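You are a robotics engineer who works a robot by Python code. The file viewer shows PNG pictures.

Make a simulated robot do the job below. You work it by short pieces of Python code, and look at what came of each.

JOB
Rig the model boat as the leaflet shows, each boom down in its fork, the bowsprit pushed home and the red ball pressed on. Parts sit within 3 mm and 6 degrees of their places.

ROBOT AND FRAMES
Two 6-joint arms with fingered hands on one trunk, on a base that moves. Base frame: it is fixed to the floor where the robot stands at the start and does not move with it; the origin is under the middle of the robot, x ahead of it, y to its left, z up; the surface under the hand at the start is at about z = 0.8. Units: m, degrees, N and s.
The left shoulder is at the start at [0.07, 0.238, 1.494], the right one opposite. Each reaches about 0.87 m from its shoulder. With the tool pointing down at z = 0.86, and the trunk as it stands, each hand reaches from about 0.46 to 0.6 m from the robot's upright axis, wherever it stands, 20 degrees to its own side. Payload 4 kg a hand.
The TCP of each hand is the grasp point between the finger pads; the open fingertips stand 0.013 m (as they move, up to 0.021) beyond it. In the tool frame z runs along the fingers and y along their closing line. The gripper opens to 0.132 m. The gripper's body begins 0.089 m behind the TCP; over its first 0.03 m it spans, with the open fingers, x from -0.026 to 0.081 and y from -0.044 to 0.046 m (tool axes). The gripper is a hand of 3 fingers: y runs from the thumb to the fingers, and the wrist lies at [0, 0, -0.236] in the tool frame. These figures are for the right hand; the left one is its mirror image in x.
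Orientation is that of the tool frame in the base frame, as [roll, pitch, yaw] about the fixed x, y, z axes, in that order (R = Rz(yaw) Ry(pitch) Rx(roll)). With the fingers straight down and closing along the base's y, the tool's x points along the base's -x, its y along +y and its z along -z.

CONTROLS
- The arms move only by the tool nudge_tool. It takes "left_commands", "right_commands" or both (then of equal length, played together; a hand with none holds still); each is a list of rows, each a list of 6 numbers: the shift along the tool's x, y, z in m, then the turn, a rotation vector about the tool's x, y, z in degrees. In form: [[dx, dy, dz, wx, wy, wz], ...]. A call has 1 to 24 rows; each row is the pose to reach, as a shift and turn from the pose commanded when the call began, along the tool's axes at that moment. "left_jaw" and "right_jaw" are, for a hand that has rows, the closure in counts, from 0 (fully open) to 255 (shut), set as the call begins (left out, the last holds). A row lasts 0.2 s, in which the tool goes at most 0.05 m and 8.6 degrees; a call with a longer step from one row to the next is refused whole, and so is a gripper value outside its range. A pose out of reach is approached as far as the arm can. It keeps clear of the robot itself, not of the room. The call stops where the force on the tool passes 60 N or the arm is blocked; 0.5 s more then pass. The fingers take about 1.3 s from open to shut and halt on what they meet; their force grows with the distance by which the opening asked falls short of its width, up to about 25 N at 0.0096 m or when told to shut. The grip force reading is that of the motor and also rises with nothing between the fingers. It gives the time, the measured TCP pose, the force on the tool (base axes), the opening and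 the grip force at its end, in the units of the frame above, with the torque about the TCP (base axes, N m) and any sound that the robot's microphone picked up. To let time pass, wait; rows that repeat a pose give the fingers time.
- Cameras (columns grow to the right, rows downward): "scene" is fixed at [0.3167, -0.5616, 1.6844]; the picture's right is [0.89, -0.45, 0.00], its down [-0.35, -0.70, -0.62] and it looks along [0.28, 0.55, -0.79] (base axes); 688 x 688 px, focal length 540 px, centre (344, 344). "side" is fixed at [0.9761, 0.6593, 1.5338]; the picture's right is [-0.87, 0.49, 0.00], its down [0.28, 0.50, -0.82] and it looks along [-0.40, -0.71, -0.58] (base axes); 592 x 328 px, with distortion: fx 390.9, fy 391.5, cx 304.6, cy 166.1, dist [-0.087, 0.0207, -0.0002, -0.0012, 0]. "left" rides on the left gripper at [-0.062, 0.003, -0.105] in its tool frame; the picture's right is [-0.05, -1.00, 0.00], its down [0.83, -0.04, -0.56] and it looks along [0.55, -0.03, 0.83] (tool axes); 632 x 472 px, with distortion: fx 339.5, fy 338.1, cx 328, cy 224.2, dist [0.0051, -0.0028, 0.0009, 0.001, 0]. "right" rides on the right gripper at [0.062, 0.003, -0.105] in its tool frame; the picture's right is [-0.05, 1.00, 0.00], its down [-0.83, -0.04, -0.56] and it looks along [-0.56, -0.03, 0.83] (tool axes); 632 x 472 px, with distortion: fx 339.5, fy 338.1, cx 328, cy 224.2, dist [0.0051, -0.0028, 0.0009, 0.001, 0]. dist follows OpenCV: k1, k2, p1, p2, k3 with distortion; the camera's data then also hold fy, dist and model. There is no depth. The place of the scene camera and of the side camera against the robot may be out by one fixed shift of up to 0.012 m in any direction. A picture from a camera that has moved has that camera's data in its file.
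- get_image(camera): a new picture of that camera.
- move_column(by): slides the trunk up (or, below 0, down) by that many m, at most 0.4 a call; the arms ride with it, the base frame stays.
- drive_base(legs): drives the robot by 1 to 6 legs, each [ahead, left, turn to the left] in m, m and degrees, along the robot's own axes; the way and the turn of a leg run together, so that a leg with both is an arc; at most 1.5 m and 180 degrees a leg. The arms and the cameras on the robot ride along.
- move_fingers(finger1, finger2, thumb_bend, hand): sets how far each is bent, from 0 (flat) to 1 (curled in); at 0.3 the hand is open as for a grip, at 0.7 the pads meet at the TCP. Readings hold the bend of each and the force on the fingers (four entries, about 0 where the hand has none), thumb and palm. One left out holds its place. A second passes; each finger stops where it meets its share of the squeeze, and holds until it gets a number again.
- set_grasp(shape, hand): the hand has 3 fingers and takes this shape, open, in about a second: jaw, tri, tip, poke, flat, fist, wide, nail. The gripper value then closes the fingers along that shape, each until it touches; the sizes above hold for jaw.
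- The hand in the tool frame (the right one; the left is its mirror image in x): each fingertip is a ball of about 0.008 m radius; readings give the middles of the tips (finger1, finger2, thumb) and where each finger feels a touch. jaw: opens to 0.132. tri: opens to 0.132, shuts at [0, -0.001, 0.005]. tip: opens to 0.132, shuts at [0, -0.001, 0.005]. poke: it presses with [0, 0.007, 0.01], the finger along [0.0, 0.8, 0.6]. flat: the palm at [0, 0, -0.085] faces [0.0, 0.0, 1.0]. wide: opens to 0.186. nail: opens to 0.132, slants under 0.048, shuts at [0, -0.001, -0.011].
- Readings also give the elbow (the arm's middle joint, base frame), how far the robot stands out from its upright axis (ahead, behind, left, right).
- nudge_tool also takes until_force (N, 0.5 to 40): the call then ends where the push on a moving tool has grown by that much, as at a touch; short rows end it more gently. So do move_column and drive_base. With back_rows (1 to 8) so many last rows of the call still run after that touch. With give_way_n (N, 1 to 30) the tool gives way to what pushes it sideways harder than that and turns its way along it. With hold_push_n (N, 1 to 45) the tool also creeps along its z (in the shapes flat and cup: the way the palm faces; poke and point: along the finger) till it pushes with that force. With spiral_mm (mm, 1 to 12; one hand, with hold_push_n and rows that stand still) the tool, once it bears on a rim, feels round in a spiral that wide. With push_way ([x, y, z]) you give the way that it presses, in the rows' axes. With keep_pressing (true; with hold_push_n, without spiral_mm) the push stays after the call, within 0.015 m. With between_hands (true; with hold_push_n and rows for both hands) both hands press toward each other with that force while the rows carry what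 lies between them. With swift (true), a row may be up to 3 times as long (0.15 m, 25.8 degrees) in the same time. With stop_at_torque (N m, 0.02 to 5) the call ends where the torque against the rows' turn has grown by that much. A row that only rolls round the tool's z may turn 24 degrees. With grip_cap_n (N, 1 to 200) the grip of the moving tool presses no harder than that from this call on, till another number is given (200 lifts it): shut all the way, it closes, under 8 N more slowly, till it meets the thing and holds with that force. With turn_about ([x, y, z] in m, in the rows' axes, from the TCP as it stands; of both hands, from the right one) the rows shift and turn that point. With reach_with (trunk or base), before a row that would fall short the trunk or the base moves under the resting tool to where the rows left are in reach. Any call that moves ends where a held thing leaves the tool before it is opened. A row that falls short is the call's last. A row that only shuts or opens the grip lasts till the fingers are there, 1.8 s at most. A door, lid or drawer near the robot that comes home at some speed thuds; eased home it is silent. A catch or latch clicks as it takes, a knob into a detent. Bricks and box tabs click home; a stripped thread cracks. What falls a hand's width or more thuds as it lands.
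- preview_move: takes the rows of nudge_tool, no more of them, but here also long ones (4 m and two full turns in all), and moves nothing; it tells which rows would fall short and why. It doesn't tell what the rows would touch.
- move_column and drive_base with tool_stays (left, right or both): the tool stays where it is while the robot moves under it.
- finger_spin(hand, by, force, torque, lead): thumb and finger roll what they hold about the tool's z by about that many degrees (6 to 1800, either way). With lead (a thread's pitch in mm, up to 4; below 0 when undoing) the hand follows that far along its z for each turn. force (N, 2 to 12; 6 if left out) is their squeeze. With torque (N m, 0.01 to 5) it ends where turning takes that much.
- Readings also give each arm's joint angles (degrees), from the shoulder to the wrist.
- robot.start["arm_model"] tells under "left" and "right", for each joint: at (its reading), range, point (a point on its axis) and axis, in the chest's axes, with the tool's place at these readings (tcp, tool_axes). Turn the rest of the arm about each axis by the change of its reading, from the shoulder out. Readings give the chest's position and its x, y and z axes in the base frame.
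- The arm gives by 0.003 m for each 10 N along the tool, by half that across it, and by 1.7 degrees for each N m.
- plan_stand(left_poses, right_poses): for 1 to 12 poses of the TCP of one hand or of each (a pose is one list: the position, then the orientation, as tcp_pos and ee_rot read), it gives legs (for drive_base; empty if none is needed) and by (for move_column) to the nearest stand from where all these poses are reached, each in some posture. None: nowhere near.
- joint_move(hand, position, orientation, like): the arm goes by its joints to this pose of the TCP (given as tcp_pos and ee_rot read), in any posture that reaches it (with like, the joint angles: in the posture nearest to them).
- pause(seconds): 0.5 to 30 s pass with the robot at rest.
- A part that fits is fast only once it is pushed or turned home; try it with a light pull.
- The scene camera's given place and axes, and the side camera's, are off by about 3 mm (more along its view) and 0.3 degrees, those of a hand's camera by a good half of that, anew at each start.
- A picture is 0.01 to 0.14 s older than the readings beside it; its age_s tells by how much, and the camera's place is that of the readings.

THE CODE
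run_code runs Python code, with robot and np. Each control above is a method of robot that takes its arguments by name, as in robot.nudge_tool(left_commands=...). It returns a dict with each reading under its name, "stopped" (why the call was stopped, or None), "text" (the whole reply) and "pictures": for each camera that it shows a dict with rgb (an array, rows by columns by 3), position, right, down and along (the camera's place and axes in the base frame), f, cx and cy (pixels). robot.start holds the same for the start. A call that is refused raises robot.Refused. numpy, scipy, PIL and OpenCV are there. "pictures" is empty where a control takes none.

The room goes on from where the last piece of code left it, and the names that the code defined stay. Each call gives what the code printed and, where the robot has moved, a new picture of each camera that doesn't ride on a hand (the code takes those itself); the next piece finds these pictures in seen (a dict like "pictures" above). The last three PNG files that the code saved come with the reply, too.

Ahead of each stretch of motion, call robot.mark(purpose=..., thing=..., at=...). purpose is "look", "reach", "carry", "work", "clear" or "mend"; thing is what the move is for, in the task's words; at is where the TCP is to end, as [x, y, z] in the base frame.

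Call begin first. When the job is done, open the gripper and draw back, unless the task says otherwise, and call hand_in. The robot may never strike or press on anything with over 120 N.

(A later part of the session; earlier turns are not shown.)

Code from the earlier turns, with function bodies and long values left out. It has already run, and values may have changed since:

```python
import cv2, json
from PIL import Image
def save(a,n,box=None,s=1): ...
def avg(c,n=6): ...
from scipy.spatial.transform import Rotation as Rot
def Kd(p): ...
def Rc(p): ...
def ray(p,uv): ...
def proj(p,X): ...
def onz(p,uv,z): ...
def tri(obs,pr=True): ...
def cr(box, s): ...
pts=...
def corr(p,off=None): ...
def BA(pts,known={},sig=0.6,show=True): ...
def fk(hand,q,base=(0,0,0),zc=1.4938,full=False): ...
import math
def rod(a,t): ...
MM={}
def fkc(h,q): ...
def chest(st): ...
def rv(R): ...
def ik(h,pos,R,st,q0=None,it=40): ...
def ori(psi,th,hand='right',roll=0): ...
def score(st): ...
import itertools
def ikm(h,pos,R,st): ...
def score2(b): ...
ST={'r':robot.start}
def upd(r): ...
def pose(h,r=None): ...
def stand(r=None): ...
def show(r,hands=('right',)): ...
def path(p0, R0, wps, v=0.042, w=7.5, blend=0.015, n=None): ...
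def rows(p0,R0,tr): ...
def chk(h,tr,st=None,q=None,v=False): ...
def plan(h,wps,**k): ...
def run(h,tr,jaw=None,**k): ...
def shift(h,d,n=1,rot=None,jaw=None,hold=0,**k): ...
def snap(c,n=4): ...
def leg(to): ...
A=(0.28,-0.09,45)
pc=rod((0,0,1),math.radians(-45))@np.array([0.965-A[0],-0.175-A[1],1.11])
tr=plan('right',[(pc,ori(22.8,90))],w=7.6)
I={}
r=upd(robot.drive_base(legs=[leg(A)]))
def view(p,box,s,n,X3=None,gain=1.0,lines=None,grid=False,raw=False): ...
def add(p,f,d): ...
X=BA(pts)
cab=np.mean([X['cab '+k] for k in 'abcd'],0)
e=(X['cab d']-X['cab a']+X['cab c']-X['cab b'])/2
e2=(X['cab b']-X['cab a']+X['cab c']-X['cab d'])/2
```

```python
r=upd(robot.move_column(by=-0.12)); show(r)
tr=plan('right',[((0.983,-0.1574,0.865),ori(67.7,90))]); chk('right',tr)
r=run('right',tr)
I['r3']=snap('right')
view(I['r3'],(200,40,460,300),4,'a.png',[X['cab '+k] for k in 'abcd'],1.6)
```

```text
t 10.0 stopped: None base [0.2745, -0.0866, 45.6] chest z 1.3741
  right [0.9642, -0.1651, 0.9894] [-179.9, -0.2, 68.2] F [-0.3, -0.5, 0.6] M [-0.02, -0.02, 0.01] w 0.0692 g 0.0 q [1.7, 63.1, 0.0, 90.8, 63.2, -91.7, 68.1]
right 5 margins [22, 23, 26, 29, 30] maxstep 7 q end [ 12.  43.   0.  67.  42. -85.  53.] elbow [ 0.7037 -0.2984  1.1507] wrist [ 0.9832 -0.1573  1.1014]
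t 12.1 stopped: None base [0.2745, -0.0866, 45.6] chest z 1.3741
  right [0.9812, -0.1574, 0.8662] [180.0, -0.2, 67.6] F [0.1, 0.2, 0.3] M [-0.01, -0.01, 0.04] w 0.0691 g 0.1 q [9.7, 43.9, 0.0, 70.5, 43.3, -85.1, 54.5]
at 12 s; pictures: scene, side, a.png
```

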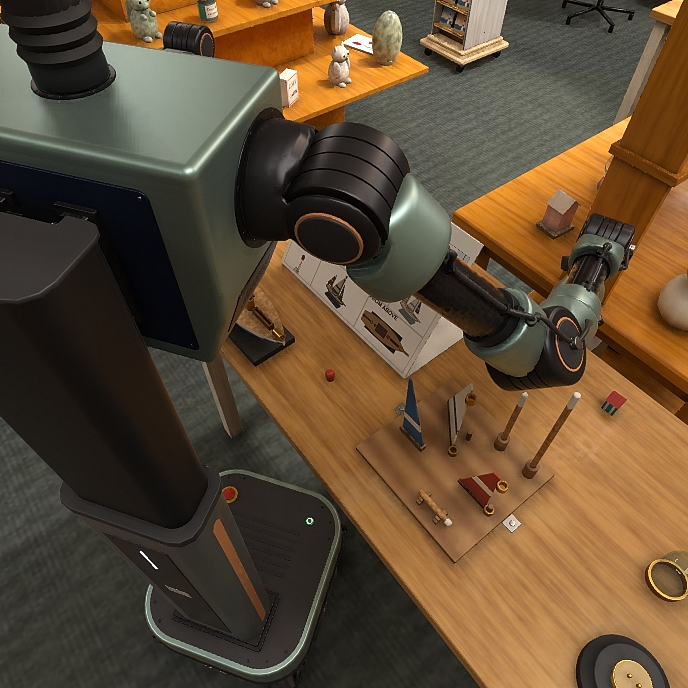

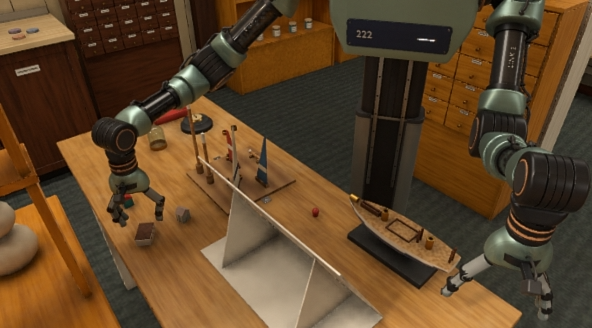

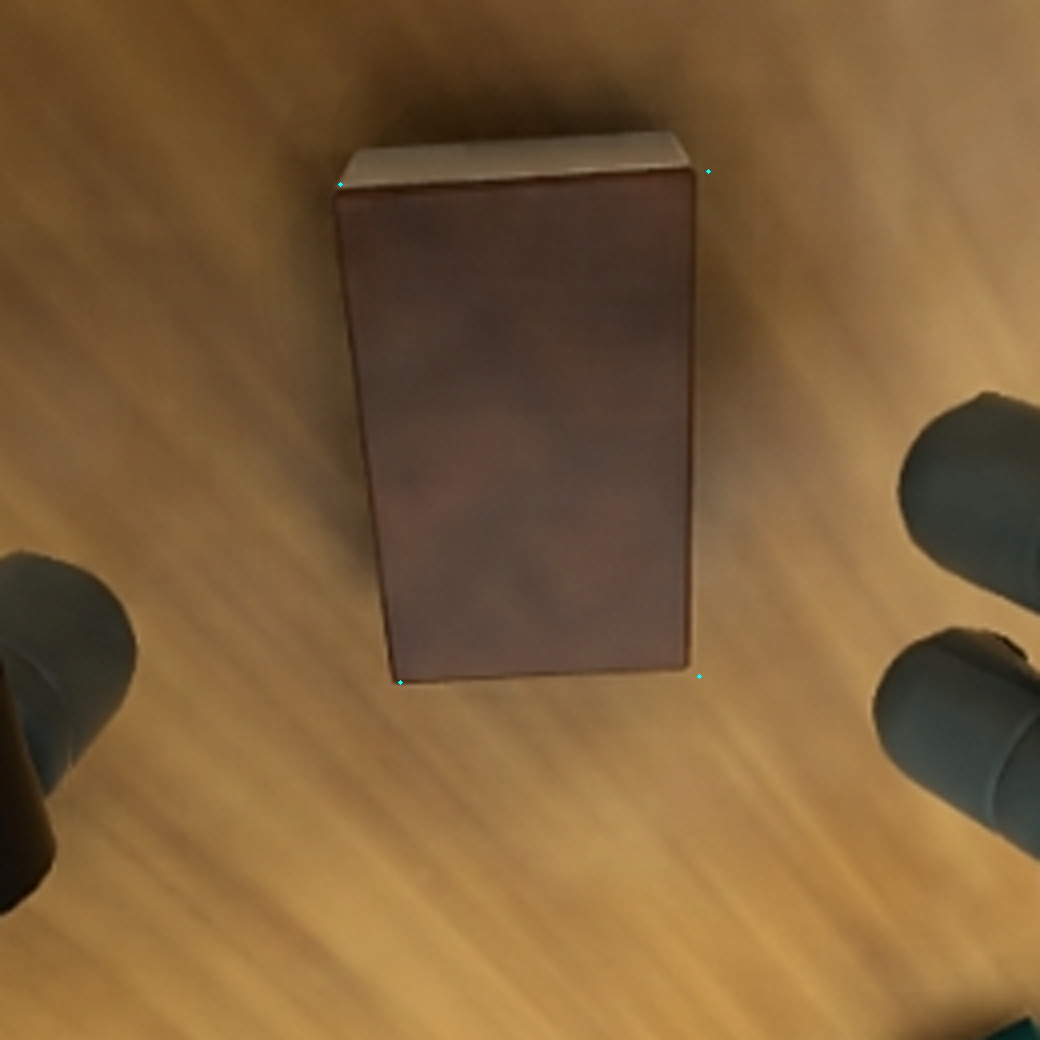

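```python
add(I['r3'],cr((200,40),4),{'cab d':(334,190),'cab c':(696,168),'cab b':(690,667),'cab a':(393,683)})
X=BA(pts,show=False)
C=np.array([onz(corr(I['r3']),pts['cab '+k][-1][1],0.824) for k in 'abcd']); print(C,[X['cab '+k] for k in 'abcd'])
cab=C.mean(0); e=(C[3]-C[0]+C[2]-C[1])/2; e2=(C[1]-C[0]+C[2]-C[3])/2
print(cab,np.linalg.norm(e),np.linalg.norm(e2),np.degrees(np.arctan2(e[1],e[0])),np.degrees(np.arctan2(e2[1],e2[0]))+90)
print(ST['r']['right_elbow'])
tr=plan('right',[((cab[0],cab[1],0.820),ori(67.7,90))],v=0.025); chk('right',tr,v=True)
```

```text
scene [0.5326 5.6396 6.8378] [-0.1249  0.0879 -0.0484]
side [-0.3252  5.6287  6.697 ] [-0.0513  0.1503  0.0297]
left [1.3307 1.5844 1.6428] [-0.0301 -0.0341  0.0055]
right [0.8093 0.7852 1.3269] [-0.0015 -0.1164 -0.1786]
shift [-0.0001 -0.0011 -0.0076]
[[ 0.9544 -0.1769  0.824 ]
 [ 0.9891 -0.1906  0.824 ]
 [ 1.0109 -0.136   0.824 ]
 [ 0.9767 -0.1222  0.824 ]] [array([ 0.9539, -0.1776,  0.8226]), array([ 0.9889, -0.1921,  0.8219]), array([ 1.0109, -0.1362,  0.8237]), array([ 0.9766, -0.1222,  0.8232])]
[ 0.9827 -0.1564  0.824 ] 0.058947412650255444 0.03705736677239875 68.00532686113344 68.24173246689536
[0.6995, -0.308, 1.1534]
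[ 0.9815 -0.1572  0.8581] [ 11.  42.   0.  67.  42. -84.  53.] 31 elbow [ 0.7017 -0.2977  1.1484] wrist [ 0.9809 -0.1579  1.0945]
[ 0.982  -0.1569  0.8419] [ 13.  41.   0.  64.  40. -82.  51.] 33 elbow [ 0.7005 -0.2884  1.1437] wrist [ 0.9816 -0.1574  1.0783]
[ 0.9826 -0.1566  0.8257] [ 14.  39.   0.  60.  38. -80.  49.] 35 elbow [ 0.7001 -0.2786  1.1398] wrist [ 0.9822 -0.1568  1.0621]
[ 0.9827 -0.1564  0.82  ] [ 14.  38.   0.  58.  38. -79.  48.] 33 elbow [ 0.7001 -0.2751  1.1387] wrist [ 0.9823 -0.1567  1.0564]
right 4 margins [31, 33, 35, 33] maxstep 4 q end [ 14.  38.   0.  58.  38. -79.  48.] elbow [ 0.7001 -0.2751  1.1387] wrist [ 0.9823 -0.1567  1.0564]
at 12 s; pictures: none, as the robot has not moved
```

```python
tr=plan('right',[((0.9829,-0.1567,0.820),ori(67.9,90))],v=0.025)
r=run('right',tr,jaw=150)
r=shift('right',(0,0,0),jaw=255,grip_cap_n=14)
print(r['text'])
I['r4']=snap('right')
view(I['r4'],(100,40,560,400),3,'a.png',[X['cab '+k] for k in 'abcd'],1.6)
```

```text
t 13.4 stopped: None base [0.2745, -0.0866, 45.6] chest z 1.3741
  right [0.981, -0.1558, 0.8198] [-179.8, -0.1, 68.2] F [0.1, -0.4, 0.2] M [-0.01, -0.03, -0.02] w 0.054 g 0.1 q [13.2, 38.8, 0.0, 60.2, 38.6, -79.7, 48.9]
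t 14.7 stopped: None base [0.2745, -0.0866, 45.6] chest z 1.3741
  right [0.9811, -0.1563, 0.82] [-179.8, -0.1, 68.2] F [-0.6, 0.1, 0.8] M [0.0, 0.02, -0.01] w 0.035 g 13.9 q [13.2, 38.9, 0.0, 60.3, 38.6, -79.7, 49.0]
time_s: 14.7
left_tcp_pos: [0.5247, 0.485, 1.0027]
left_ee_rot: [179.9, 0.0, -134.4]
left_ft_force: [-0.3, -0.2, -0.7]
left_mean force: [0.12, 0.05, 0.04]
left_moment: [0.01, 0.01, 0.01]
left_width: 0.1319
left_finger_force: 0.1
left_shape: jaw
left_bend: [0.3, 0.3, 0.3]
left_finger forces: [0.0, 0.1, 0.1, 0.0, 0.1, 0.0]
left_fingertips: [[-0.0118, 0.0738, 0.0054], [0.0122, 0.074, 0.0051], [0.0003, -0.0749, 0.0034]]
left_joint angles: [35.4, -2.1, 0.0, 80.2, -1.9, -115.4, 90.4]
left_elbow: [0.3097, 0.2736, 1.1327]
right_tcp_pos: [0.9811, -0.1563, 0.82]
right_ee_rot: [-179.8, -0.1, 68.2]
right_ft_force: [-0.6, 0.1, 0.8]
right_mean force: [0.08, -0.32, 0.03]
right_moment: [0.0, 0.02, -0.01]
right_width: 0.035
right_finger_force: 13.9
right_shape: jaw
right_bend: [0.6, 0.6, 0.6]
right_finger forces: [4.1, 4.2, 0.0, 0.0, 8.3, 0.0]
right_fingertips: [[0.0128, 0.0247, 0.0049], [-0.012, 0.024, 0.0052], [-0.0001, -0.0245, 0.0041]]
right_touch: [[0.0122, 0.0188, 0.0055], [-0.012, 0.0189, 0.0053], [0.0003, -0.0185, 0.0041]]
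right_joint angles: [13.2, 38.9, 0.0, 60.3, 38.6, -79.7, 49.0]
right_elbow: [0.6988, -0.2781, 1.1392]
right joints allow a turn about the tool's z of: [120.0, -220.0]
trunk travel left (down, up): [-0.82, 0.12]
robot x, y, heading: [0.2745, -0.0866, 45.6]
stands out: [0.668, 0.27, 0.305, 0.62]
chest position: [0.2802, -0.0835, 1.3741]
chest axes: [[0.7011, 0.7131, -0.0027], [-0.7131, 0.7011, 0.001], [0.0026, 0.0012, 1.0]]
at 15 s; pictures: scene, side, a.png
```

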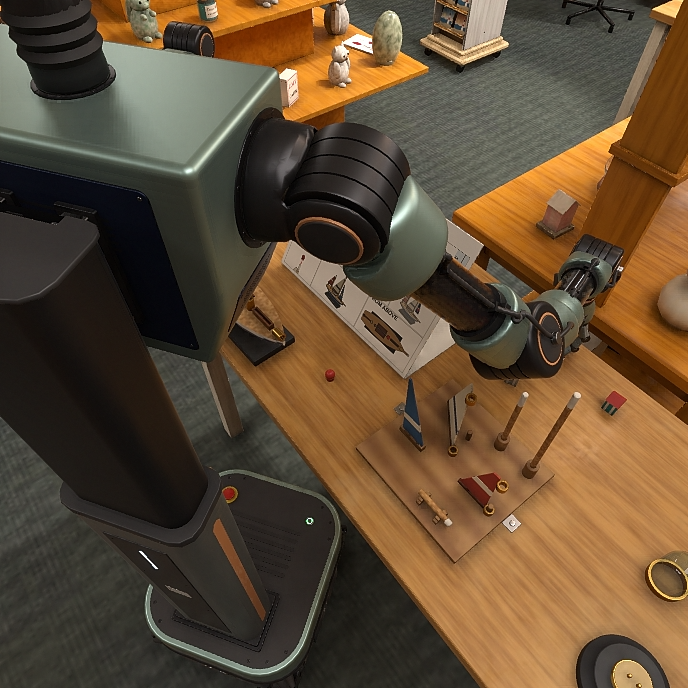

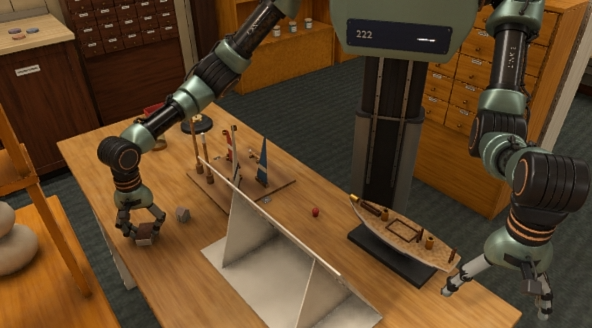

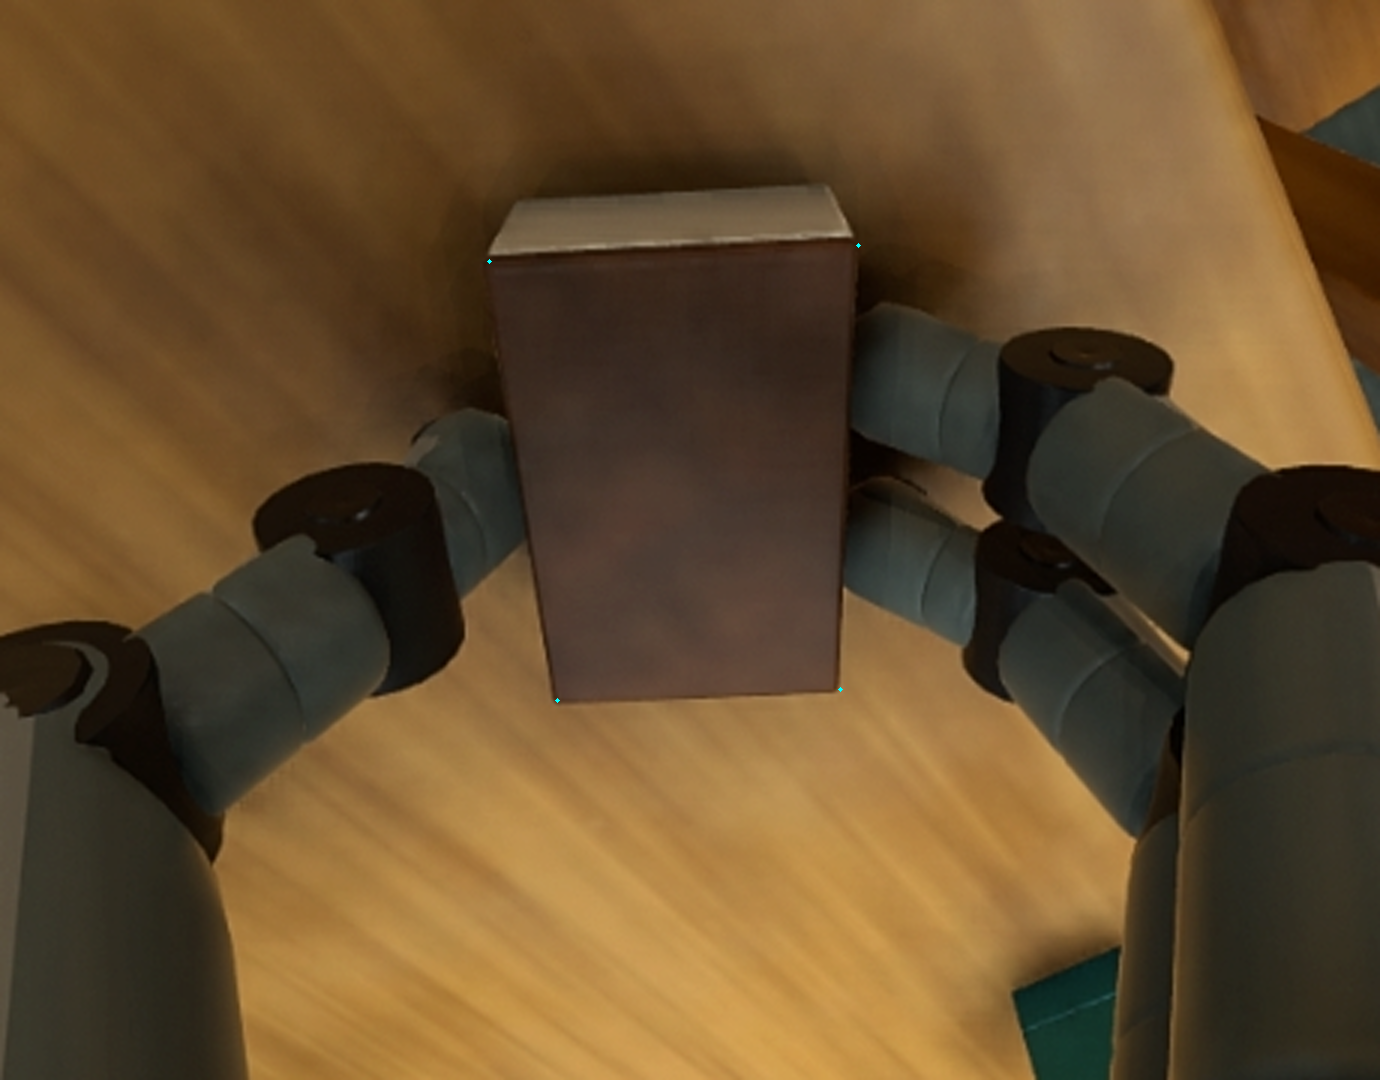

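```python
pG,RG=pose('right')
Cc=np.array([onz(corr(I['r4']),cr((100,40),3)(*uv),0.8235) for uv in [(556,702),(839,691),(856,238),(488,256)]])
cabT=RG.T@(Cc.mean(0)-pG); e=(Cc[3]-Cc[0]+Cc[2]-Cc[1])/2
print(Cc,'cabin top in tool',cabT,np.linalg.norm(e),np.degrees(np.arctan2(e[1],e[0])))
tasks={
'cabP':[([(0.4586,0.207,0.897),(0.4586,0.207,0.95)],[(103,90)])],
'sprit':[([(0.599,-0.346,0.826)],[(99,90)]),([(0.5,0.025,0.89)],[(103,90)])],
'main':[([(0.777,-0.35,1.0),(0.777,-0.35,1.05)],[(10,0),(25,0),(40,0)]),([(0.471,0.156,1.07),(0.471,0.156,1.12)],[(45,0),(60,0),(80,0)])],
'miz':[([(0.766,-0.287,0.955)],[(62,8),(75,8)]),([(0.443,0.276,1.03),(0.443,0.276,1.07)],[(45,8),(60,8)])],
'sail':[([(0.696,-0.236,0.9)],[(61,25)]),([(0.465,0.182,1.0),(0.465,0.182,1.23)],[(103,25)])],
}
def score2(b):
    out={}
    for k,v in tasks.items():
        for j,(ps,os_) in enumerate(v):
            bm=(-99,0)
            for zc in (1.494,1.42,1.35):
                m=max(min(ikm('right',p,ori(*o),(*b,zc))[1] for p in ps) for o in os_)
                if m>bm[0]: bm=(int(m),zc)
                if m>8: break
            out[k+str(j)]=bm
    return out
res=[]
for b in itertools.product([0.0,0.03,0.06,0.09],[-0.04,0.0,0.04,0.08],[35,40,45,50]):
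    s=score2(b); res.append((min(v[0] for v in s.values()),b,s))
res.sort(key=lambda r:-r[0])
for r_ in res[:10]: print(r_)
```

```text
[[ 0.9541 -0.1772  0.8235]
 [ 0.9889 -0.1909  0.8235]
 [ 1.011  -0.1355  0.8235]
 [ 0.9769 -0.1217  0.8235]] cabin top in tool [ 0.0006  0.0015 -0.0035] 0.05982814524078941 67.98319549442826
(1, (0.06, -0.04, 50), {'cabP0': (8, 1.494), 'sprit0': (27, 1.494), 'sprit1': (29, 1.494), 'main0': (19, 1.494), 'main1': (24, 1.494), 'miz0': (7, 1.35), 'miz1': (1, 1.494), 'sail0': (22, 1.42), 'sail1': (9, 1.494)})
(-2, (0.06, -0.04, 45), {'cabP0': (3, 1.494), 'sprit0': (35, 1.494), 'sprit1': (28, 1.494), 'main0': (21, 1.494), 'main1': (32, 1.494), 'miz0': (12, 1.35), 'miz1': (-2, 1.494), 'sail0': (29, 1.42), 'sail1': (12, 1.494)})
(-3, (0.09, 0.0, 45), {'cabP0': (0, 1.494), 'sprit0': (27, 1.494), 'sprit1': (30, 1.494), 'main0': (18, 1.494), 'main1': (25, 1.494), 'miz0': (7, 1.35), 'miz1': (-3, 1.494), 'sail0': (23, 1.42), 'sail1': (4, 1.494)})
(-4, (0.09, -0.04, 50), {'cabP0': (3, 1.494), 'sprit0': (22, 1.494), 'sprit1': (29, 1.494), 'main0': (15, 1.494), 'main1': (26, 1.494), 'miz0': (18, 1.35), 'miz1': (-4, 1.494), 'sail0': (16, 1.42), 'sail1': (4, 1.494)})
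(-7, (0.09, -0.04, 45), {'cabP0': (-1, 1.494), 'sprit0': (29, 1.494), 'sprit1': (24, 1.494), 'main0': (20, 1.494), 'main1': (28, 1.494), 'miz0': (23, 1.35), 'miz1': (-7, 1.494), 'sail0': (22, 1.42), 'sail1': (8, 1.494)})
(-9, (0.03, -0.04, 35), {'cabP0': (-1, 1.494), 'sprit0': (30, 1.494), 'sprit1': (19, 1.494), 'main0': (12, 1.494), 'main1': (26, 1.494), 'miz0': (-9, 1.35), 'miz1': (-5, 1.494), 'sail0': (18, 1.42), 'sail1': (24, 1.494)})
(-9, (0.03, -0.04, 40), {'cabP0': (2, 1.494), 'sprit0': (31, 1.494), 'sprit1': (25, 1.494), 'main0': (13, 1.494), 'main1': (31, 1.494), 'miz0': (-9, 1.35), 'miz1': (-1, 1.494), 'sail0': (25, 1.35), 'sail1': (20, 1.494)})
(-9, (0.06, -0.04, 35), {'cabP0': (-5, 1.494), 'sprit0': (38, 1.494), 'sprit1': (16, 1.494), 'main0': (22, 1.494), 'main1': (23, 1.494), 'miz0': (0, 1.35), 'miz1': (-9, 1.494), 'sail0': (11, 1.42), 'sail1': (19, 1.494)})
(-10, (0.06, 0.0, 35), {'cabP0': (-4, 1.494), 'sprit0': (32, 1.494), 'sprit1': (22, 1.494), 'main0': (13, 1.494), 'main1': (30, 1.494), 'miz0': (-10, 1.35), 'miz1': (-5, 1.494), 'sail0': (9, 1.42), 'sail1': (15, 1.494)})
(-10, (0.09, -0.04, 40), {'cabP0': (-5, 1.494), 'sprit0': (36, 1.494), 'sprit1': (18, 1.494), 'main0': (27, 1.494), 'main1': (24, 1.494), 'miz0': (25, 1.35), 'miz1': (-10, 1.494), 'sail0': (8, 1.494), 'sail1': (11, 1.494)})
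at 15 s; pictures: none, as the robot has not moved
```

```python
B=(0.05,-0.03,49)
robot.mark(purpose='carry',thing='cabin',at=[0.459,0.206,0.899])
p0,R0=pose('right')
tr=plan('right',[(p0+[0,0,0.05],R0),(p0+[-0.012,-0.01,0.175],R0)]); chk('right',tr)
r=run('right',tr)
r=upd(robot.move_column(by=0.12)); show(r)
assert r['right_width']>0.03
r=upd(robot.drive_base(legs=[leg(B)])); show(r,('right','left'))
I['r5']=snap('right'); I['l5']=snap('left')
view(I['r5'],(0,0,632,472),2,'a.png',list(X.values()),1.6)
def campose(h,c,look,roll):
    # tool pose that puts the hand camera at c, looking at 'look'; roll 0 = camera on top
    a=np.array(look,float)-c; a/=np.linalg.norm(a); rg=np.cross(a,[0,0,1]); rg/=np.linalg.norm(rg); dn=np.cross(a,rg)
    Rw=np.array([rg,dn,a]).T@rod((0,0,1),math.radians(roll))
    s=1 if h=='right' else -1
    al=np.array([-0.556*s,0,0.831]); d=np.array([-0.831*s,0,-0.556]); Rt=np.array([np.cross(d,al),d,al]).T
    R=Rot.from_matrix(Rw@Rt.T).as_matrix(); return np.array(c)-R@np.array([0.062*s,0.003,-0.105]),R
for c in [(0.13,0.32,1.10),(0.17,0.35,1.10),(0.15,0.25,1.08)]:
    for roll in (0,90,-90,180):
        p,R=campose('left',np.array(c),(0.458,0.205,1.01),roll)
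        q,m,js=ikm('left',p,R,stand()); print(c,roll,p,q.round(),round(m),'elbow',js[2],'wrist',js[4],'turn',round(np.degrees(np.linalg.norm(rv(pose('left')[1].T@R)))))
```

```text
right 6 margins [33, 29, 25, 23, 21, 21] maxstep 7 q end [  5.  61.   0.  88.  61. -94.  66.] elbow [ 0.7248 -0.367   1.2236] wrist [ 0.9701 -0.1665  1.2314]
t 17.1 stopped: None base [0.2745, -0.0866, 45.6] chest z 1.3741
  right [0.9697, -0.1659, 0.9961] [-179.9, -0.1, 68.2] F [-0.1, 0.1, -0.4] M [0.03, 0.03, 0.01] w 0.0339 g 14.0 q [3.6, 62.6, 0.0, 89.5, 62.7, -93.2, 66.9]
t 19.1 stopped: None base [0.2745, -0.0866, 45.6] chest z 1.4917
  right [0.9699, -0.1654, 1.114] [-179.8, -0.1, 68.2] F [0.0, 0.5, -0.8] M [-0.04, 0.04, -0.02] w 0.0339 g 14.2 q [3.6, 62.7, 0.0, 89.6, 62.9, -93.3, 67.1]
t 21.4 stopped: None base [0.0508, -0.0285, 49.0] chest z 1.4926
  right [0.7461, -0.0686, 1.1168] [-179.8, 0.0, 71.6] F [0.9, 0.6, 0.4] M [0.01, 0.02, -0.02] w 0.0339 g 14.3 q [3.5, 62.9, 0.0, 89.7, 63.0, -93.2, 67.1]
  left [0.2623, 0.5547, 1.1221] [-180.0, 0.0, -131.0] F [-0.3, 0.4, 0.3] M [0.01, 0.0, -0.01] w 0.1319 g 0.0 q [35.3, -1.9, 0.0, 80.6, -1.8, -115.8, 90.4]
(0.13, 0.32, 1.1) 0 [0.2419 0.2776 1.0761] [-16.   3.   0.  77. 121. -82. -34.] 26 elbow [-0.1355  0.1502  1.1772] wrist [0.0314 0.3515 0.9981] turn 123
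(0.13, 0.32, 1.1) 90 [0.2382 0.2748 1.0666] [  -2.    7.    0.   86.   83. -102.  -90.] 13 elbow [-0.0971  0.2231  1.1741] wrist [0.1026 0.462  1.1155] turn 176
(0.13, 0.32, 1.1) -90 [0.2442 0.2872 1.0724] [-43. -14.   0. 116.  82. -39.  69.] 9 elbow [-0.15   -0.0104  1.2441] wrist [0.0212 0.2261 1.1211] turn 90
(0.13, 0.32, 1.1) 180 [0.2406 0.2844 1.0628] [ -20.  -11.    0.  125.   29.  -91. -159.] 12 elbow [-0.0894  0.0823  1.1871] wrist [0.0922 0.3366 1.2393] turn 117
(0.17, 0.35, 1.1) 0 [0.275  0.2938 1.0739] [ -6.   3.   0.  69. 115. -87. -30.] 26 elbow [-0.0953  0.1894  1.1715] wrist [0.0746 0.3948 1.0002] turn 125
(0.17, 0.35, 1.1) 90 [0.2709 0.2915 1.0644] [  10.    3.    0.   73.   77. -109.  -93.] 6 elbow [-0.0374  0.2567  1.1831] wrist [0.1615 0.4943 1.117 ] turn 171
(0.17, 0.35, 1.1) -90 [0.2785 0.303  1.0702] [-34. -11.   0. 113.  74. -44.  78.] 12 elbow [-0.1352  0.0306  1.214 ] wrist [0.0505 0.2706 1.1228] turn 85
(0.17, 0.35, 1.1) 180 [0.2744 0.3008 1.0607] [ -10.  -12.    0.  117.   28.  -97. -163.] 9 elbow [-0.0484  0.1205  1.1789] wrist [0.137  0.3701 1.2401] turn 110
(0.15, 0.25, 1.08) 0 [0.2686 0.2296 1.06  ] [-22.  -6.   0.  75. 121. -78. -47.] 17 elbow [-0.1138  0.0912  1.1859] wrist [0.0504 0.2614 0.975 ] turn 120
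(0.15, 0.25, 1.08) 90 [0.2659 0.2261 1.0504] [-12.  -0.   0.  93.  79. -90. -92.] 23 elbow [-0.1057  0.1527  1.1733] wrist [0.0955 0.3841 1.0933] turn 176
(0.15, 0.25, 1.08) -90 [0.2692 0.2395 1.0562] [-50. -33.   0. 108.  92. -39.  41.] -10 elbow [-0.0705 -0.073   1.2971] wrist [0.0607 0.1371 1.0995] turn 97
(0.15, 0.25, 1.08) 180 [0.2665 0.236  1.0466] [ -33.  -35.    0.  126.   14.  -80. -172.] -12 elbow [-0.0225 -0.027   1.2557] wrist [0.1057 0.2603 1.2181] turn 127
at 21 s; pictures: scene, side, a.png
```

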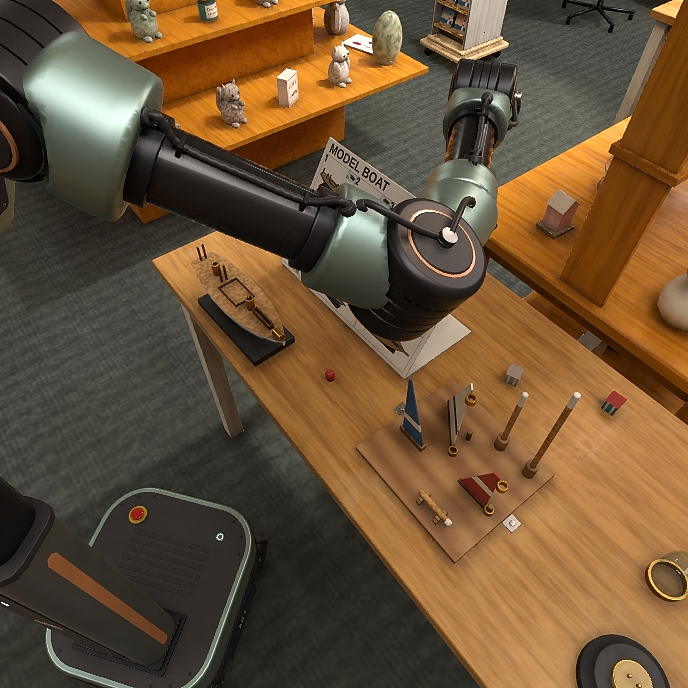

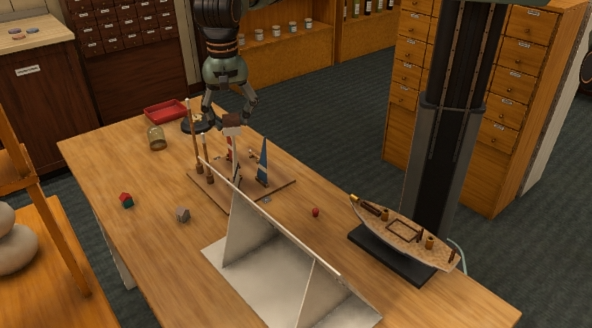

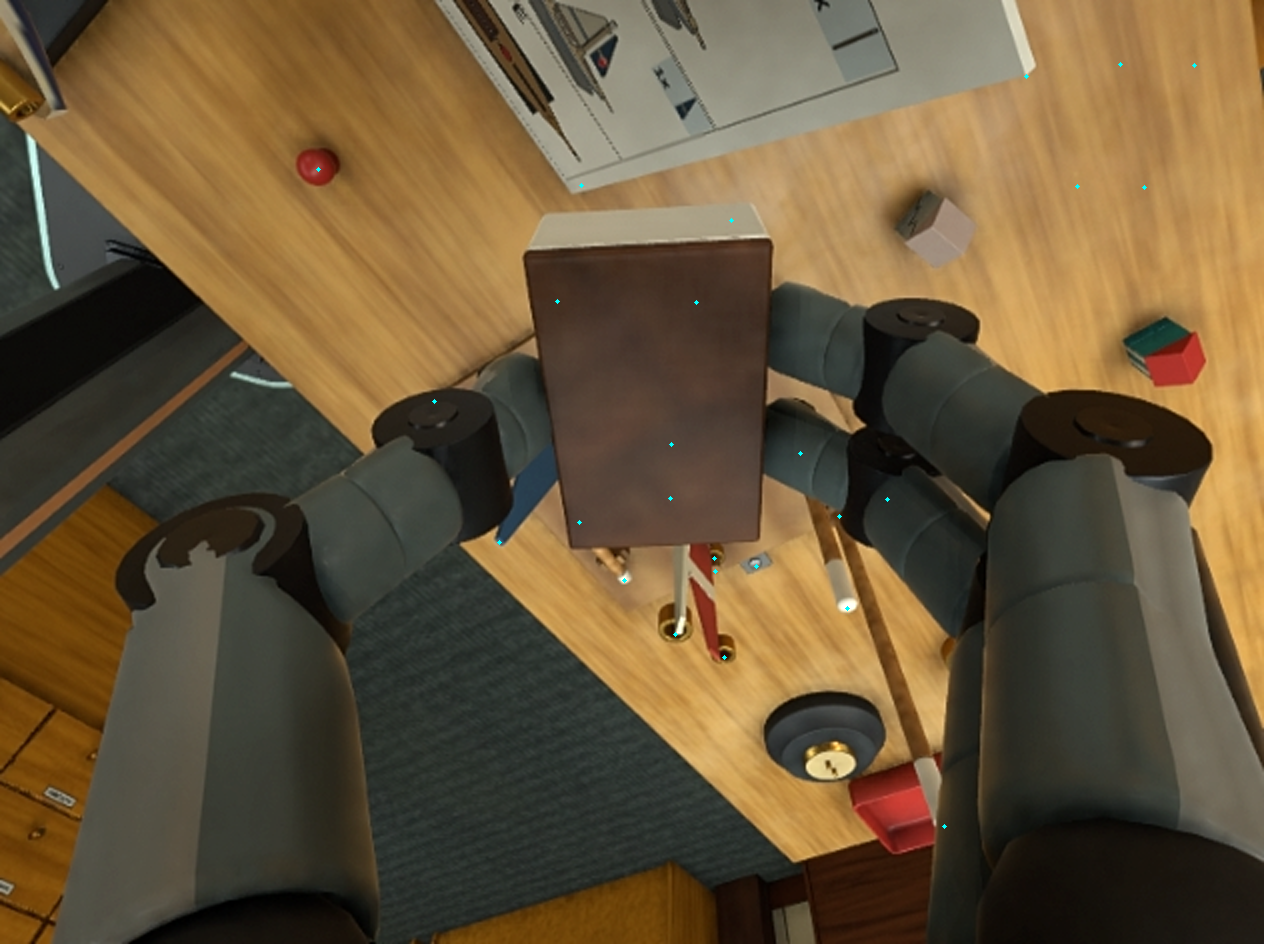

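```python
def run2(trR,trL,jawR=None,jawL=None,**k):
    a={}
    for h,tr,j in (('right',trR,jawR),('left',trL,jawL)):
        p0,R0=pose(h); a[h+'_commands']=rows(p0,R0,tr)
        if j is not None: a[h+'_jaw']=int(j)
    r=upd(robot.nudge_tool(**a,**k)); show(r,('right','left')); return r
pL,RL=campose('left',np.array((0.14,0.33,1.10)),(0.462,0.20,1.035),0)
trL=plan('left',[(pL,RL)],w=7.6); chk('left',trL,v=True)
trR=plan('right',[((0.55,0.11,1.03),ori(95,90)),((0.459,0.2055,0.93),ori(103.2,90))],n=len(trL),blend=0.03); chk('right',trR,v=True)
pv=robot.preview_move(left_commands=rows(*pose('left'),trL),right_commands=rows(*pose('right'),trR)); print(pv['text'])
```

```text
[0.262  0.5465 1.121 ] [  32.   -2.    0.   85.    0. -115.   90.] 0 elbow [0.0539 0.3229 1.2375] wrist [0.2479 0.5433 1.3568]
[0.2613 0.5301 1.1187] [  26.   -1.    0.   95.    6. -112.   89.] 3 elbow [0.0304 0.3043 1.2173] wrist [0.2189 0.5211 1.351 ]
[0.2606 0.5137 1.1164] [  20.    1.    0.  102.   12. -107.   88.] 8 elbow [0.0033 0.2872 1.201 ] wrist [0.19   0.5012 1.3416]
[0.2599 0.4974 1.1142] [  13.    3.    0.  108.   19. -102.   87.] 13 elbow [-0.0272  0.2709  1.1885] wrist [0.162  0.4829 1.3287]
[0.2592 0.481  1.1119] [  7.   6.   0. 113.  26. -94.  86.] 21 elbow [-0.0605  0.2549  1.1802] wrist [0.1354 0.4659 1.3126]
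[0.2586 0.4646 1.1096] [  1.   8.   0. 116.  33. -85.  84.] 28 elbow [-0.0946  0.2391  1.1765] wrist [0.1108 0.4501 1.2935]
[0.2579 0.4482 1.1074] [ -5.  11.   0. 118.  40. -76.  79.] 26 elbow [-0.1271  0.2236  1.177 ] wrist [0.0884 0.4358 1.2716]
[0.2572 0.4318 1.1051] [-10.  13.   0. 119.  48. -66.  73.] 25 elbow [-0.155   0.2092  1.1807] wrist [0.0687 0.4234 1.2474]
[0.2565 0.4155 1.1028] [-15.  14.   0. 118.  57. -58.  63.] 26 elbow [-0.176   0.1956  1.1854] wrist [0.052  0.4127 1.2212]
[0.2559 0.3991 1.1006] [-18.  15.   0. 115.  68. -52.  50.] 29 elbow [-0.1889  0.1828  1.1894] wrist [0.0386 0.4033 1.1935]
[0.2552 0.3827 1.0983] [-21.  14.   0. 112.  81. -49.  34.] 32 elbow [-0.1941  0.1714  1.1914] wrist [0.0287 0.3952 1.1647]
[0.2545 0.3663 1.096 ] [-22.  13.   0. 107.  93. -50.  18.] 36 elbow [-0.1926  0.1622  1.1913] wrist [0.0224 0.3882 1.1352]
[0.2538 0.3499 1.0938] [-22.  11.   0. 102. 104. -55.   4.] 34 elbow [-0.1854  0.1558  1.1893] wrist [0.0199 0.3821 1.1055]
[0.2531 0.3335 1.0915] [-20.   9.   0.  96. 112. -61.  -8.] 32 elbow [-0.1738  0.1526  1.1859] wrist [0.0213 0.3769 1.0761]
[0.2525 0.3172 1.0892] [-18.   7.   0.  89. 117. -69. -18.] 30 elbow [-0.1586  0.1526  1.1817] wrist [0.0264 0.3722 1.0476]
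[0.2518 0.3008 1.087 ] [-16.   5.   0.  81. 120. -77. -26.] 28 elbow [-0.1404  0.156   1.1775] wrist [0.0352 0.3678 1.0203]
[0.2512 0.2877 1.0851] [-13.   3.   0.  75. 122. -84. -32.] 26 elbow [-0.1239  0.1609  1.1745] wrist [0.0447 0.3643 0.9995]
[0.251  0.2819 1.0843] [-12.   2.   0.  72. 122. -87. -34.] 25 elbow [-0.1163  0.1639  1.1735] wrist [0.0496 0.3631 0.9912]
left 18 margins [0, 3, 8, 13, 21, 28, 26, 25, 26, 29, 32, 36, 34, 32, 30, 28, 26, 25] maxstep 16 q end [-12.   2.   0.  72. 122. -87. -34.] elbow [-0.1163  0.1639  1.1735] wrist [0.0496 0.3631 0.9912]
[ 0.7367 -0.0601  1.1126] [  3.  62.   0.  91.  62. -94.  67.] 21 elbow [ 0.5145 -0.2855  1.3422] wrist [ 0.7374 -0.0604  1.349 ]
[ 0.718  -0.043   1.1043] [  3.  58.   0.  95.  59. -95.  68.] 20 elbow [ 0.5078 -0.2802  1.3272] wrist [ 0.7182 -0.0436  1.3407]
[ 0.6992 -0.0259  1.096 ] [  3.  55.   0.  98.  55. -97.  68.] 18 elbow [ 0.4996 -0.2714  1.3091] wrist [ 0.6993 -0.0265  1.3324]
[ 0.6804 -0.0088  1.0877] [   3.   50.    0.  100.   51. -100.   68.] 15 elbow [ 0.4894 -0.2598  1.2895] wrist [ 0.6805 -0.0094  1.3241]
[0.6617 0.0083 1.0794] [   4.   45.    0.  102.   46. -102.   66.] 13 elbow [ 0.4771 -0.2455  1.2693] wrist [0.6618 0.0078 1.3158]
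[0.6429 0.0254 1.0711] [   4.   40.    0.  104.   41. -105.   64.] 10 elbow [ 0.4624 -0.2288  1.2495] wrist [0.6432 0.025  1.3075]
[0.6241 0.0425 1.0628] [   4.   34.    0.  105.   36. -107.   62.] 8 elbow [ 0.4453 -0.2102  1.2309] wrist [0.6245 0.0422 1.2992]
[0.6054 0.0596 1.0545] [   5.   28.    0.  106.   30. -109.   59.] 6 elbow [ 0.426  -0.1901  1.2143] wrist [0.6058 0.0594 1.2909]
[0.5867 0.0766 1.0461] [   5.   22.    0.  107.   24. -110.   55.] 5 elbow [ 0.4046 -0.1691  1.2003] wrist [0.5872 0.0766 1.2825]
[0.5684 0.0935 1.0369] [   5.   17.    0.  106.   18. -111.   51.] 4 elbow [ 0.3818 -0.148   1.1893] wrist [0.5688 0.0937 1.2733]
[0.551  0.11   1.0259] [   5.   11.    0.  106.   12. -110.   47.] 5 elbow [ 0.3585 -0.1279  1.1817] wrist [0.5513 0.1104 1.2623]
[0.535  0.126  1.0122] [   4.    6.    0.  104.    6. -108.   44.] 7 elbow [ 0.3363 -0.1098  1.1773] wrist [0.5352 0.1264 1.2487]
[0.52   0.1415 0.9968] [   4.    1.    0.  102.    1. -106.   41.] 9 elbow [ 0.3162 -0.0938  1.1756] wrist [0.52   0.1419 1.2332]
[0.5052 0.157  0.9808] [   4.   -3.    0.   99.   -3. -103.   39.] 12 elbow [ 0.2984 -0.0793  1.1758] wrist [0.5052 0.1572 1.2172]
[0.4906 0.1724 0.9647] [   4.   -7.    0.   96.   -7. -100.   38.] 15 elbow [ 0.2832 -0.066   1.1775] wrist [0.4905 0.1725 1.2011]
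[0.4759 0.1878 0.9486] [  4. -10.   0.  92. -10. -96.  37.] 13 elbow [ 0.2705 -0.0536  1.1803] wrist [0.4758 0.1878 1.185 ]
[0.4641 0.2001 0.9356] [  5. -12.   0.  89. -12. -93.  36.] 11 elbow [ 0.2624 -0.0441  1.183 ] wrist [0.4641 0.2001 1.1721]
[0.459  0.2055 0.93  ] [  5. -13.   0.  87. -13. -92.  37.] 10 elbow [ 0.2592 -0.04    1.1844] wrist [0.4589 0.2055 1.1665]
right 18 margins [21, 20, 18, 15, 13, 10, 8, 6, 5, 4, 5, 7, 9, 12, 15, 13, 11, 10] maxstep 6 q end [  5. -13.   0.  87. -13. -92.  37.] elbow [ 0.2592 -0.04    1.1844] wrist [0.4589 0.2055 1.1665]
right hand would fall short: row 17, 18 (row 17: the arm would meet the robot's body; short by 0.025 m and 1.0 degrees; no clear posture reaches the last pose from here; it does with the base 0.071 m ahead and 0.071 to the left; it does with the tool turned by [-3.0, 15.0, 0.0] degrees about the base axes; with reach_with the robot looks for a place from which the rows are in reach)
left fingertips at the last pose, as now bent (base frame): [[0.278, 0.35, 1.098], [0.287, 0.347, 1.076], [0.226, 0.211, 1.086]]
right fingertips at the last pose, as now bent (base frame): [[0.482, 0.223, 0.923], [0.488, 0.2, 0.923], [0.437, 0.2, 0.924]]
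at 21 s; pictures: scene, side
```

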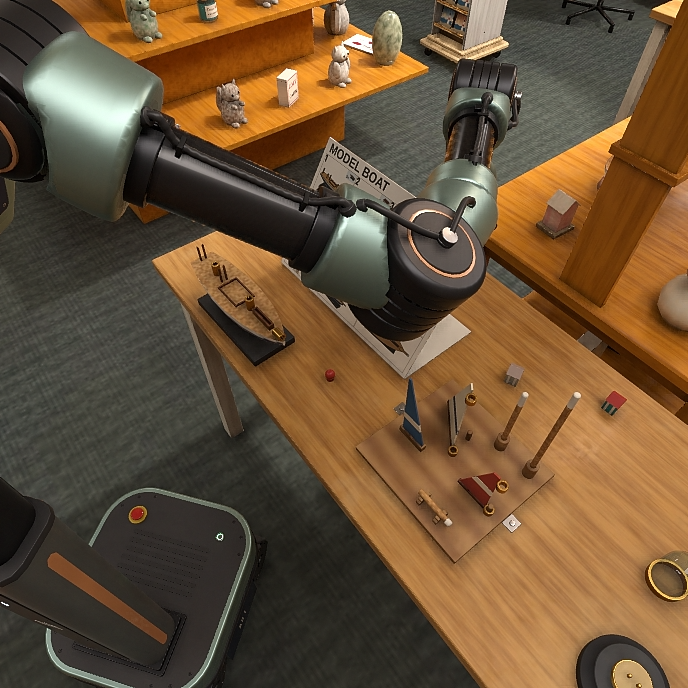

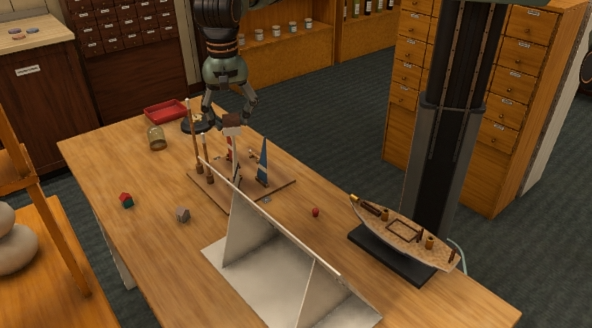

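```python
for h in MM: MM[h][5][1,0]=-9
def score2(b,zs=(1.494,1.42,1.35,1.3)):
    out={}
    for k,v in tasks.items():
        for j,(ps,os_) in enumerate(v):
            bm=(-99,0)
            for zc in zs:
                m=max(min(ikm('right',p,ori(*o),(*b,zc))[1] for p in ps) for o in os_)
                if m>bm[0]: bm=(int(m),zc)
                if m>5: break
            out[k+str(j)]=bm
    return out
res=[]
for b in itertools.product([0.0,0.04,0.08],[0.0,0.04,0.08,0.12],[35,42,49,56]):
    s=score2(b); res.append((min(v[0] for k,v in s.items() if k[:3]!='miz'),b,s))
res.sort(key=lambda r:-r[0])
for r_ in res[:12]: print(r_)
```

```text
(0, (0.0, 0.04, 42), {'cabP0': (0, 1.494), 'sprit0': (31, 1.42), 'sprit1': (28, 1.494), 'main0': (16, 1.42), 'main1': (17, 1.494), 'miz0': (-99, 0), 'miz1': (0, 1.494), 'sail0': (12, 1.3), 'sail1': (19, 1.494)})
(0, (0.0, 0.12, 35), {'cabP0': (0, 1.494), 'sprit0': (10, 1.42), 'sprit1': (31, 1.494), 'main0': (15, 1.35), 'main1': (18, 1.494), 'miz0': (-99, 0), 'miz1': (6, 1.494), 'sail0': (1, 1.3), 'sail1': (7, 1.494)})
(-3, (0.0, 0.08, 35), {'cabP0': (-3, 1.494), 'sprit0': (22, 1.42), 'sprit1': (25, 1.494), 'main0': (6, 1.35), 'main1': (27, 1.494), 'miz0': (-99, 0), 'miz1': (0, 1.494), 'sail0': (-2, 1.35), 'sail1': (22, 1.494)})
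(-5, (0.04, 0.04, 42), {'cabP0': (-5, 1.494), 'sprit0': (19, 1.494), 'sprit1': (24, 1.494), 'main0': (11, 1.42), 'main1': (20, 1.494), 'miz0': (-99, 0), 'miz1': (-6, 1.494), 'sail0': (20, 1.35), 'sail1': (12, 1.494)})
(-7, (0.0, 0.04, 35), {'cabP0': (-7, 1.494), 'sprit0': (31, 1.42), 'sprit1': (18, 1.494), 'main0': (18, 1.42), 'main1': (26, 1.494), 'miz0': (-99, 0), 'miz1': (-6, 1.494), 'sail0': (10, 1.35), 'sail1': (23, 1.494)})
(-8, (0.04, 0.0, 42), {'cabP0': (-8, 1.494), 'sprit0': (28, 1.494), 'sprit1': (18, 1.494), 'main0': (17, 1.42), 'main1': (24, 1.494), 'miz0': (-19, 1.3), 'miz1': (-11, 1.494), 'sail0': (16, 1.35), 'sail1': (14, 1.494)})
(-9, (0.04, 0.08, 35), {'cabP0': (-9, 1.494), 'sprit0': (6, 1.494), 'sprit1': (22, 1.494), 'main0': (19, 1.42), 'main1': (28, 1.494), 'miz0': (-99, 0), 'miz1': (-6, 1.494), 'sail0': (17, 1.3), 'sail1': (14, 1.494)})
(-10, (0.0, 0.0, 35), {'cabP0': (-10, 1.494), 'sprit0': (11, 1.494), 'sprit1': (13, 1.494), 'main0': (27, 1.42), 'main1': (21, 1.494), 'miz0': (-99, 0), 'miz1': (-11, 1.494), 'sail0': (9, 1.35), 'sail1': (20, 1.494)})
(-10, (0.0, 0.0, 42), {'cabP0': (-3, 1.494), 'sprit0': (13, 1.494), 'sprit1': (22, 1.494), 'main0': (21, 1.42), 'main1': (27, 1.494), 'miz0': (-99, 0), 'miz1': (-5, 1.494), 'sail0': (-10, 1.42), 'sail1': (21, 1.494)})
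(-11, (0.08, 0.04, 42), {'cabP0': (-11, 1.494), 'sprit0': (31, 1.494), 'sprit1': (20, 1.494), 'main0': (10, 1.42), 'main1': (24, 1.494), 'miz0': (-28, 1.3), 'miz1': (-13, 1.494), 'sail0': (6, 1.35), 'sail1': (5, 1.494)})
(-12, (0.04, 0.04, 35), {'cabP0': (-12, 1.494), 'sprit0': (19, 1.494), 'sprit1': (15, 1.494), 'main0': (24, 1.42), 'main1': (24, 1.494), 'miz0': (-99, 0), 'miz1': (-11, 1.494), 'sail0': (11, 1.3), 'sail1': (16, 1.494)})
(-14, (0.08, 0.0, 42), {'cabP0': (-14, 1.494), 'sprit0': (34, 1.494), 'sprit1': (14, 1.494), 'main0': (17, 1.494), 'main1': (19, 1.494), 'miz0': (18, 1.3), 'miz1': (-18, 1.494), 'sail0': (3, 1.35), 'sail1': (7, 1.494)})
at 21 s; pictures: none, as the robot has not moved
```

```python
def equiv(p,R,st):
    o,Rch=chest(st); o2,Rch2=chest(stand()); M=Rch2@Rch.T
    return o2+M@(np.array(p)-o),M@R
def pvw(h,wps,st=None):
    p0,R0=pose(h)
    if st is not None: wps=[equiv(p,R,st) for p,R in wps]
    pv=robot.preview_move(**{h+'_commands':rows(p0,R0,wps)}); return pv['text'].split('\n')[0][:230]
for st in [(0.0,0.04,45,1.494),(0.0,0.04,47,1.494),(0.01,0.05,46,1.494),(0.0,0.06,44,1.494),(0.0,0.06,44,1.42),(0.02,0.03,50,1.494)]:
    print(st,pvw('right',[((0.5,0.16,1.0),ori(103,90)),((0.459,0.2055,0.95),ori(103.2,90)),((0.459,0.2055,0.897),ori(103.2,90))],st))
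    print('   cab',ikm('right',(0.459,0.2055,0.897),ori(103,90),st)[0].round())
    for zc in (1.44,1.40,1.36):
        s2=(*st[:3],zc)
        print('   ',zc,'sprit',[round(ikm('right',p,ori(*o),s2)[1]) for p,o in [((0.6,-0.35,0.826),(99,90)),((0.6,-0.35,0.92),(99,90)),((0.5,0.025,0.89),(103,90)),((0.777,-0.35,1.0),(10,0)),((0.777,-0.35,1.06),(10,0)),((0.471,0.156,1.07),(60,0)),((0.471,0.156,1.12),(60,0)),((0.443,0.276,1.03),(60,8)),((0.443,0.276,1.07),(60,8))]])
```

```text
(0.0, 0.04, 45, 1.494) every row is in reach
   cab [  5.  -4.   0.  83.  -4. -87.  33.]
    1.44 sprit [24, -99, 26, 3, 22, 25, 19, 2, 1]
    1.4 sprit [22, -99, 22, 24, 4, 21, 12, 1, -1]
    1.36 sprit [-99, -99, 18, 14, -99, 14, 5, -1, -4]
(0.0, 0.04, 47, 1.494) every row is in reach
   cab [  3.  -2.   0.  84.  -2. -88.  34.]
    1.44 sprit [24, -99, 29, 1, 19, 23, 19, 4, 3]
    1.4 sprit [17, -99, 25, 23, 0, 20, 11, 3, 2]
    1.36 sprit [-99, -99, 23, 10, -99, 13, 4, 2, 0]
(0.01, 0.05, 46, 1.494) every row is in reach
   cab [  1.  -3.   0.  86.  -3. -88.  33.]
    1.44 sprit [25, -99, 29, 2, 18, 21, 17, 3, 1]
    1.4 sprit [15, -99, 25, 23, 0, 18, 11, 1, 0]
    1.36 sprit [-99, -99, 23, 10, -99, 12, 3, 0, -3]
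(0.0, 0.06, 44, 1.494) every row is in reach
   cab [  3.  -3.   0.  85.  -3. -88.  31.]
    1.44 sprit [19, -99, 28, -14, 25, 23, 19, 4, 3]
    1.4 sprit [25, -99, 24, 18, 8, 20, 12, 3, 2]
    1.36 sprit [-4, -99, 21, 17, -99, 13, 4, 2, 0]
(0.0, 0.06, 44, 1.42) right hand would fall short: row 1 (row 1: joint 5 at its end (1 is at the shoulder); short by 0.047 m and 6.0 degrees; another posture of the arm reaches the last pose; with reach_with the robot looks for a place from which the r
   cab [   3.   -4.    0.   98.   -4. -101.   30.]
    1.44 sprit [19, -99, 28, -14, 25, 23, 19, 4, 3]
    1.4 sprit [25, -99, 24, 18, 8, 20, 12, 3, 2]
    1.36 sprit [-4, -99, 21, 17, -99, 13, 4, 2, 0]
(0.02, 0.03, 50, 1.494) every row is in reach
   cab [  0.  -2.   0.  88.  -2. -88.  37.]
    1.44 sprit [21, -99, 31, 12, 9, 19, 15, 2, 0]
    1.4 sprit [2, -99, 27, 16, -10, 16, 9, 0, -2]
    1.36 sprit [-99, -99, 21, 1, -99, 11, 2, -2, -5]
at 21 s; pictures: scene, side
```

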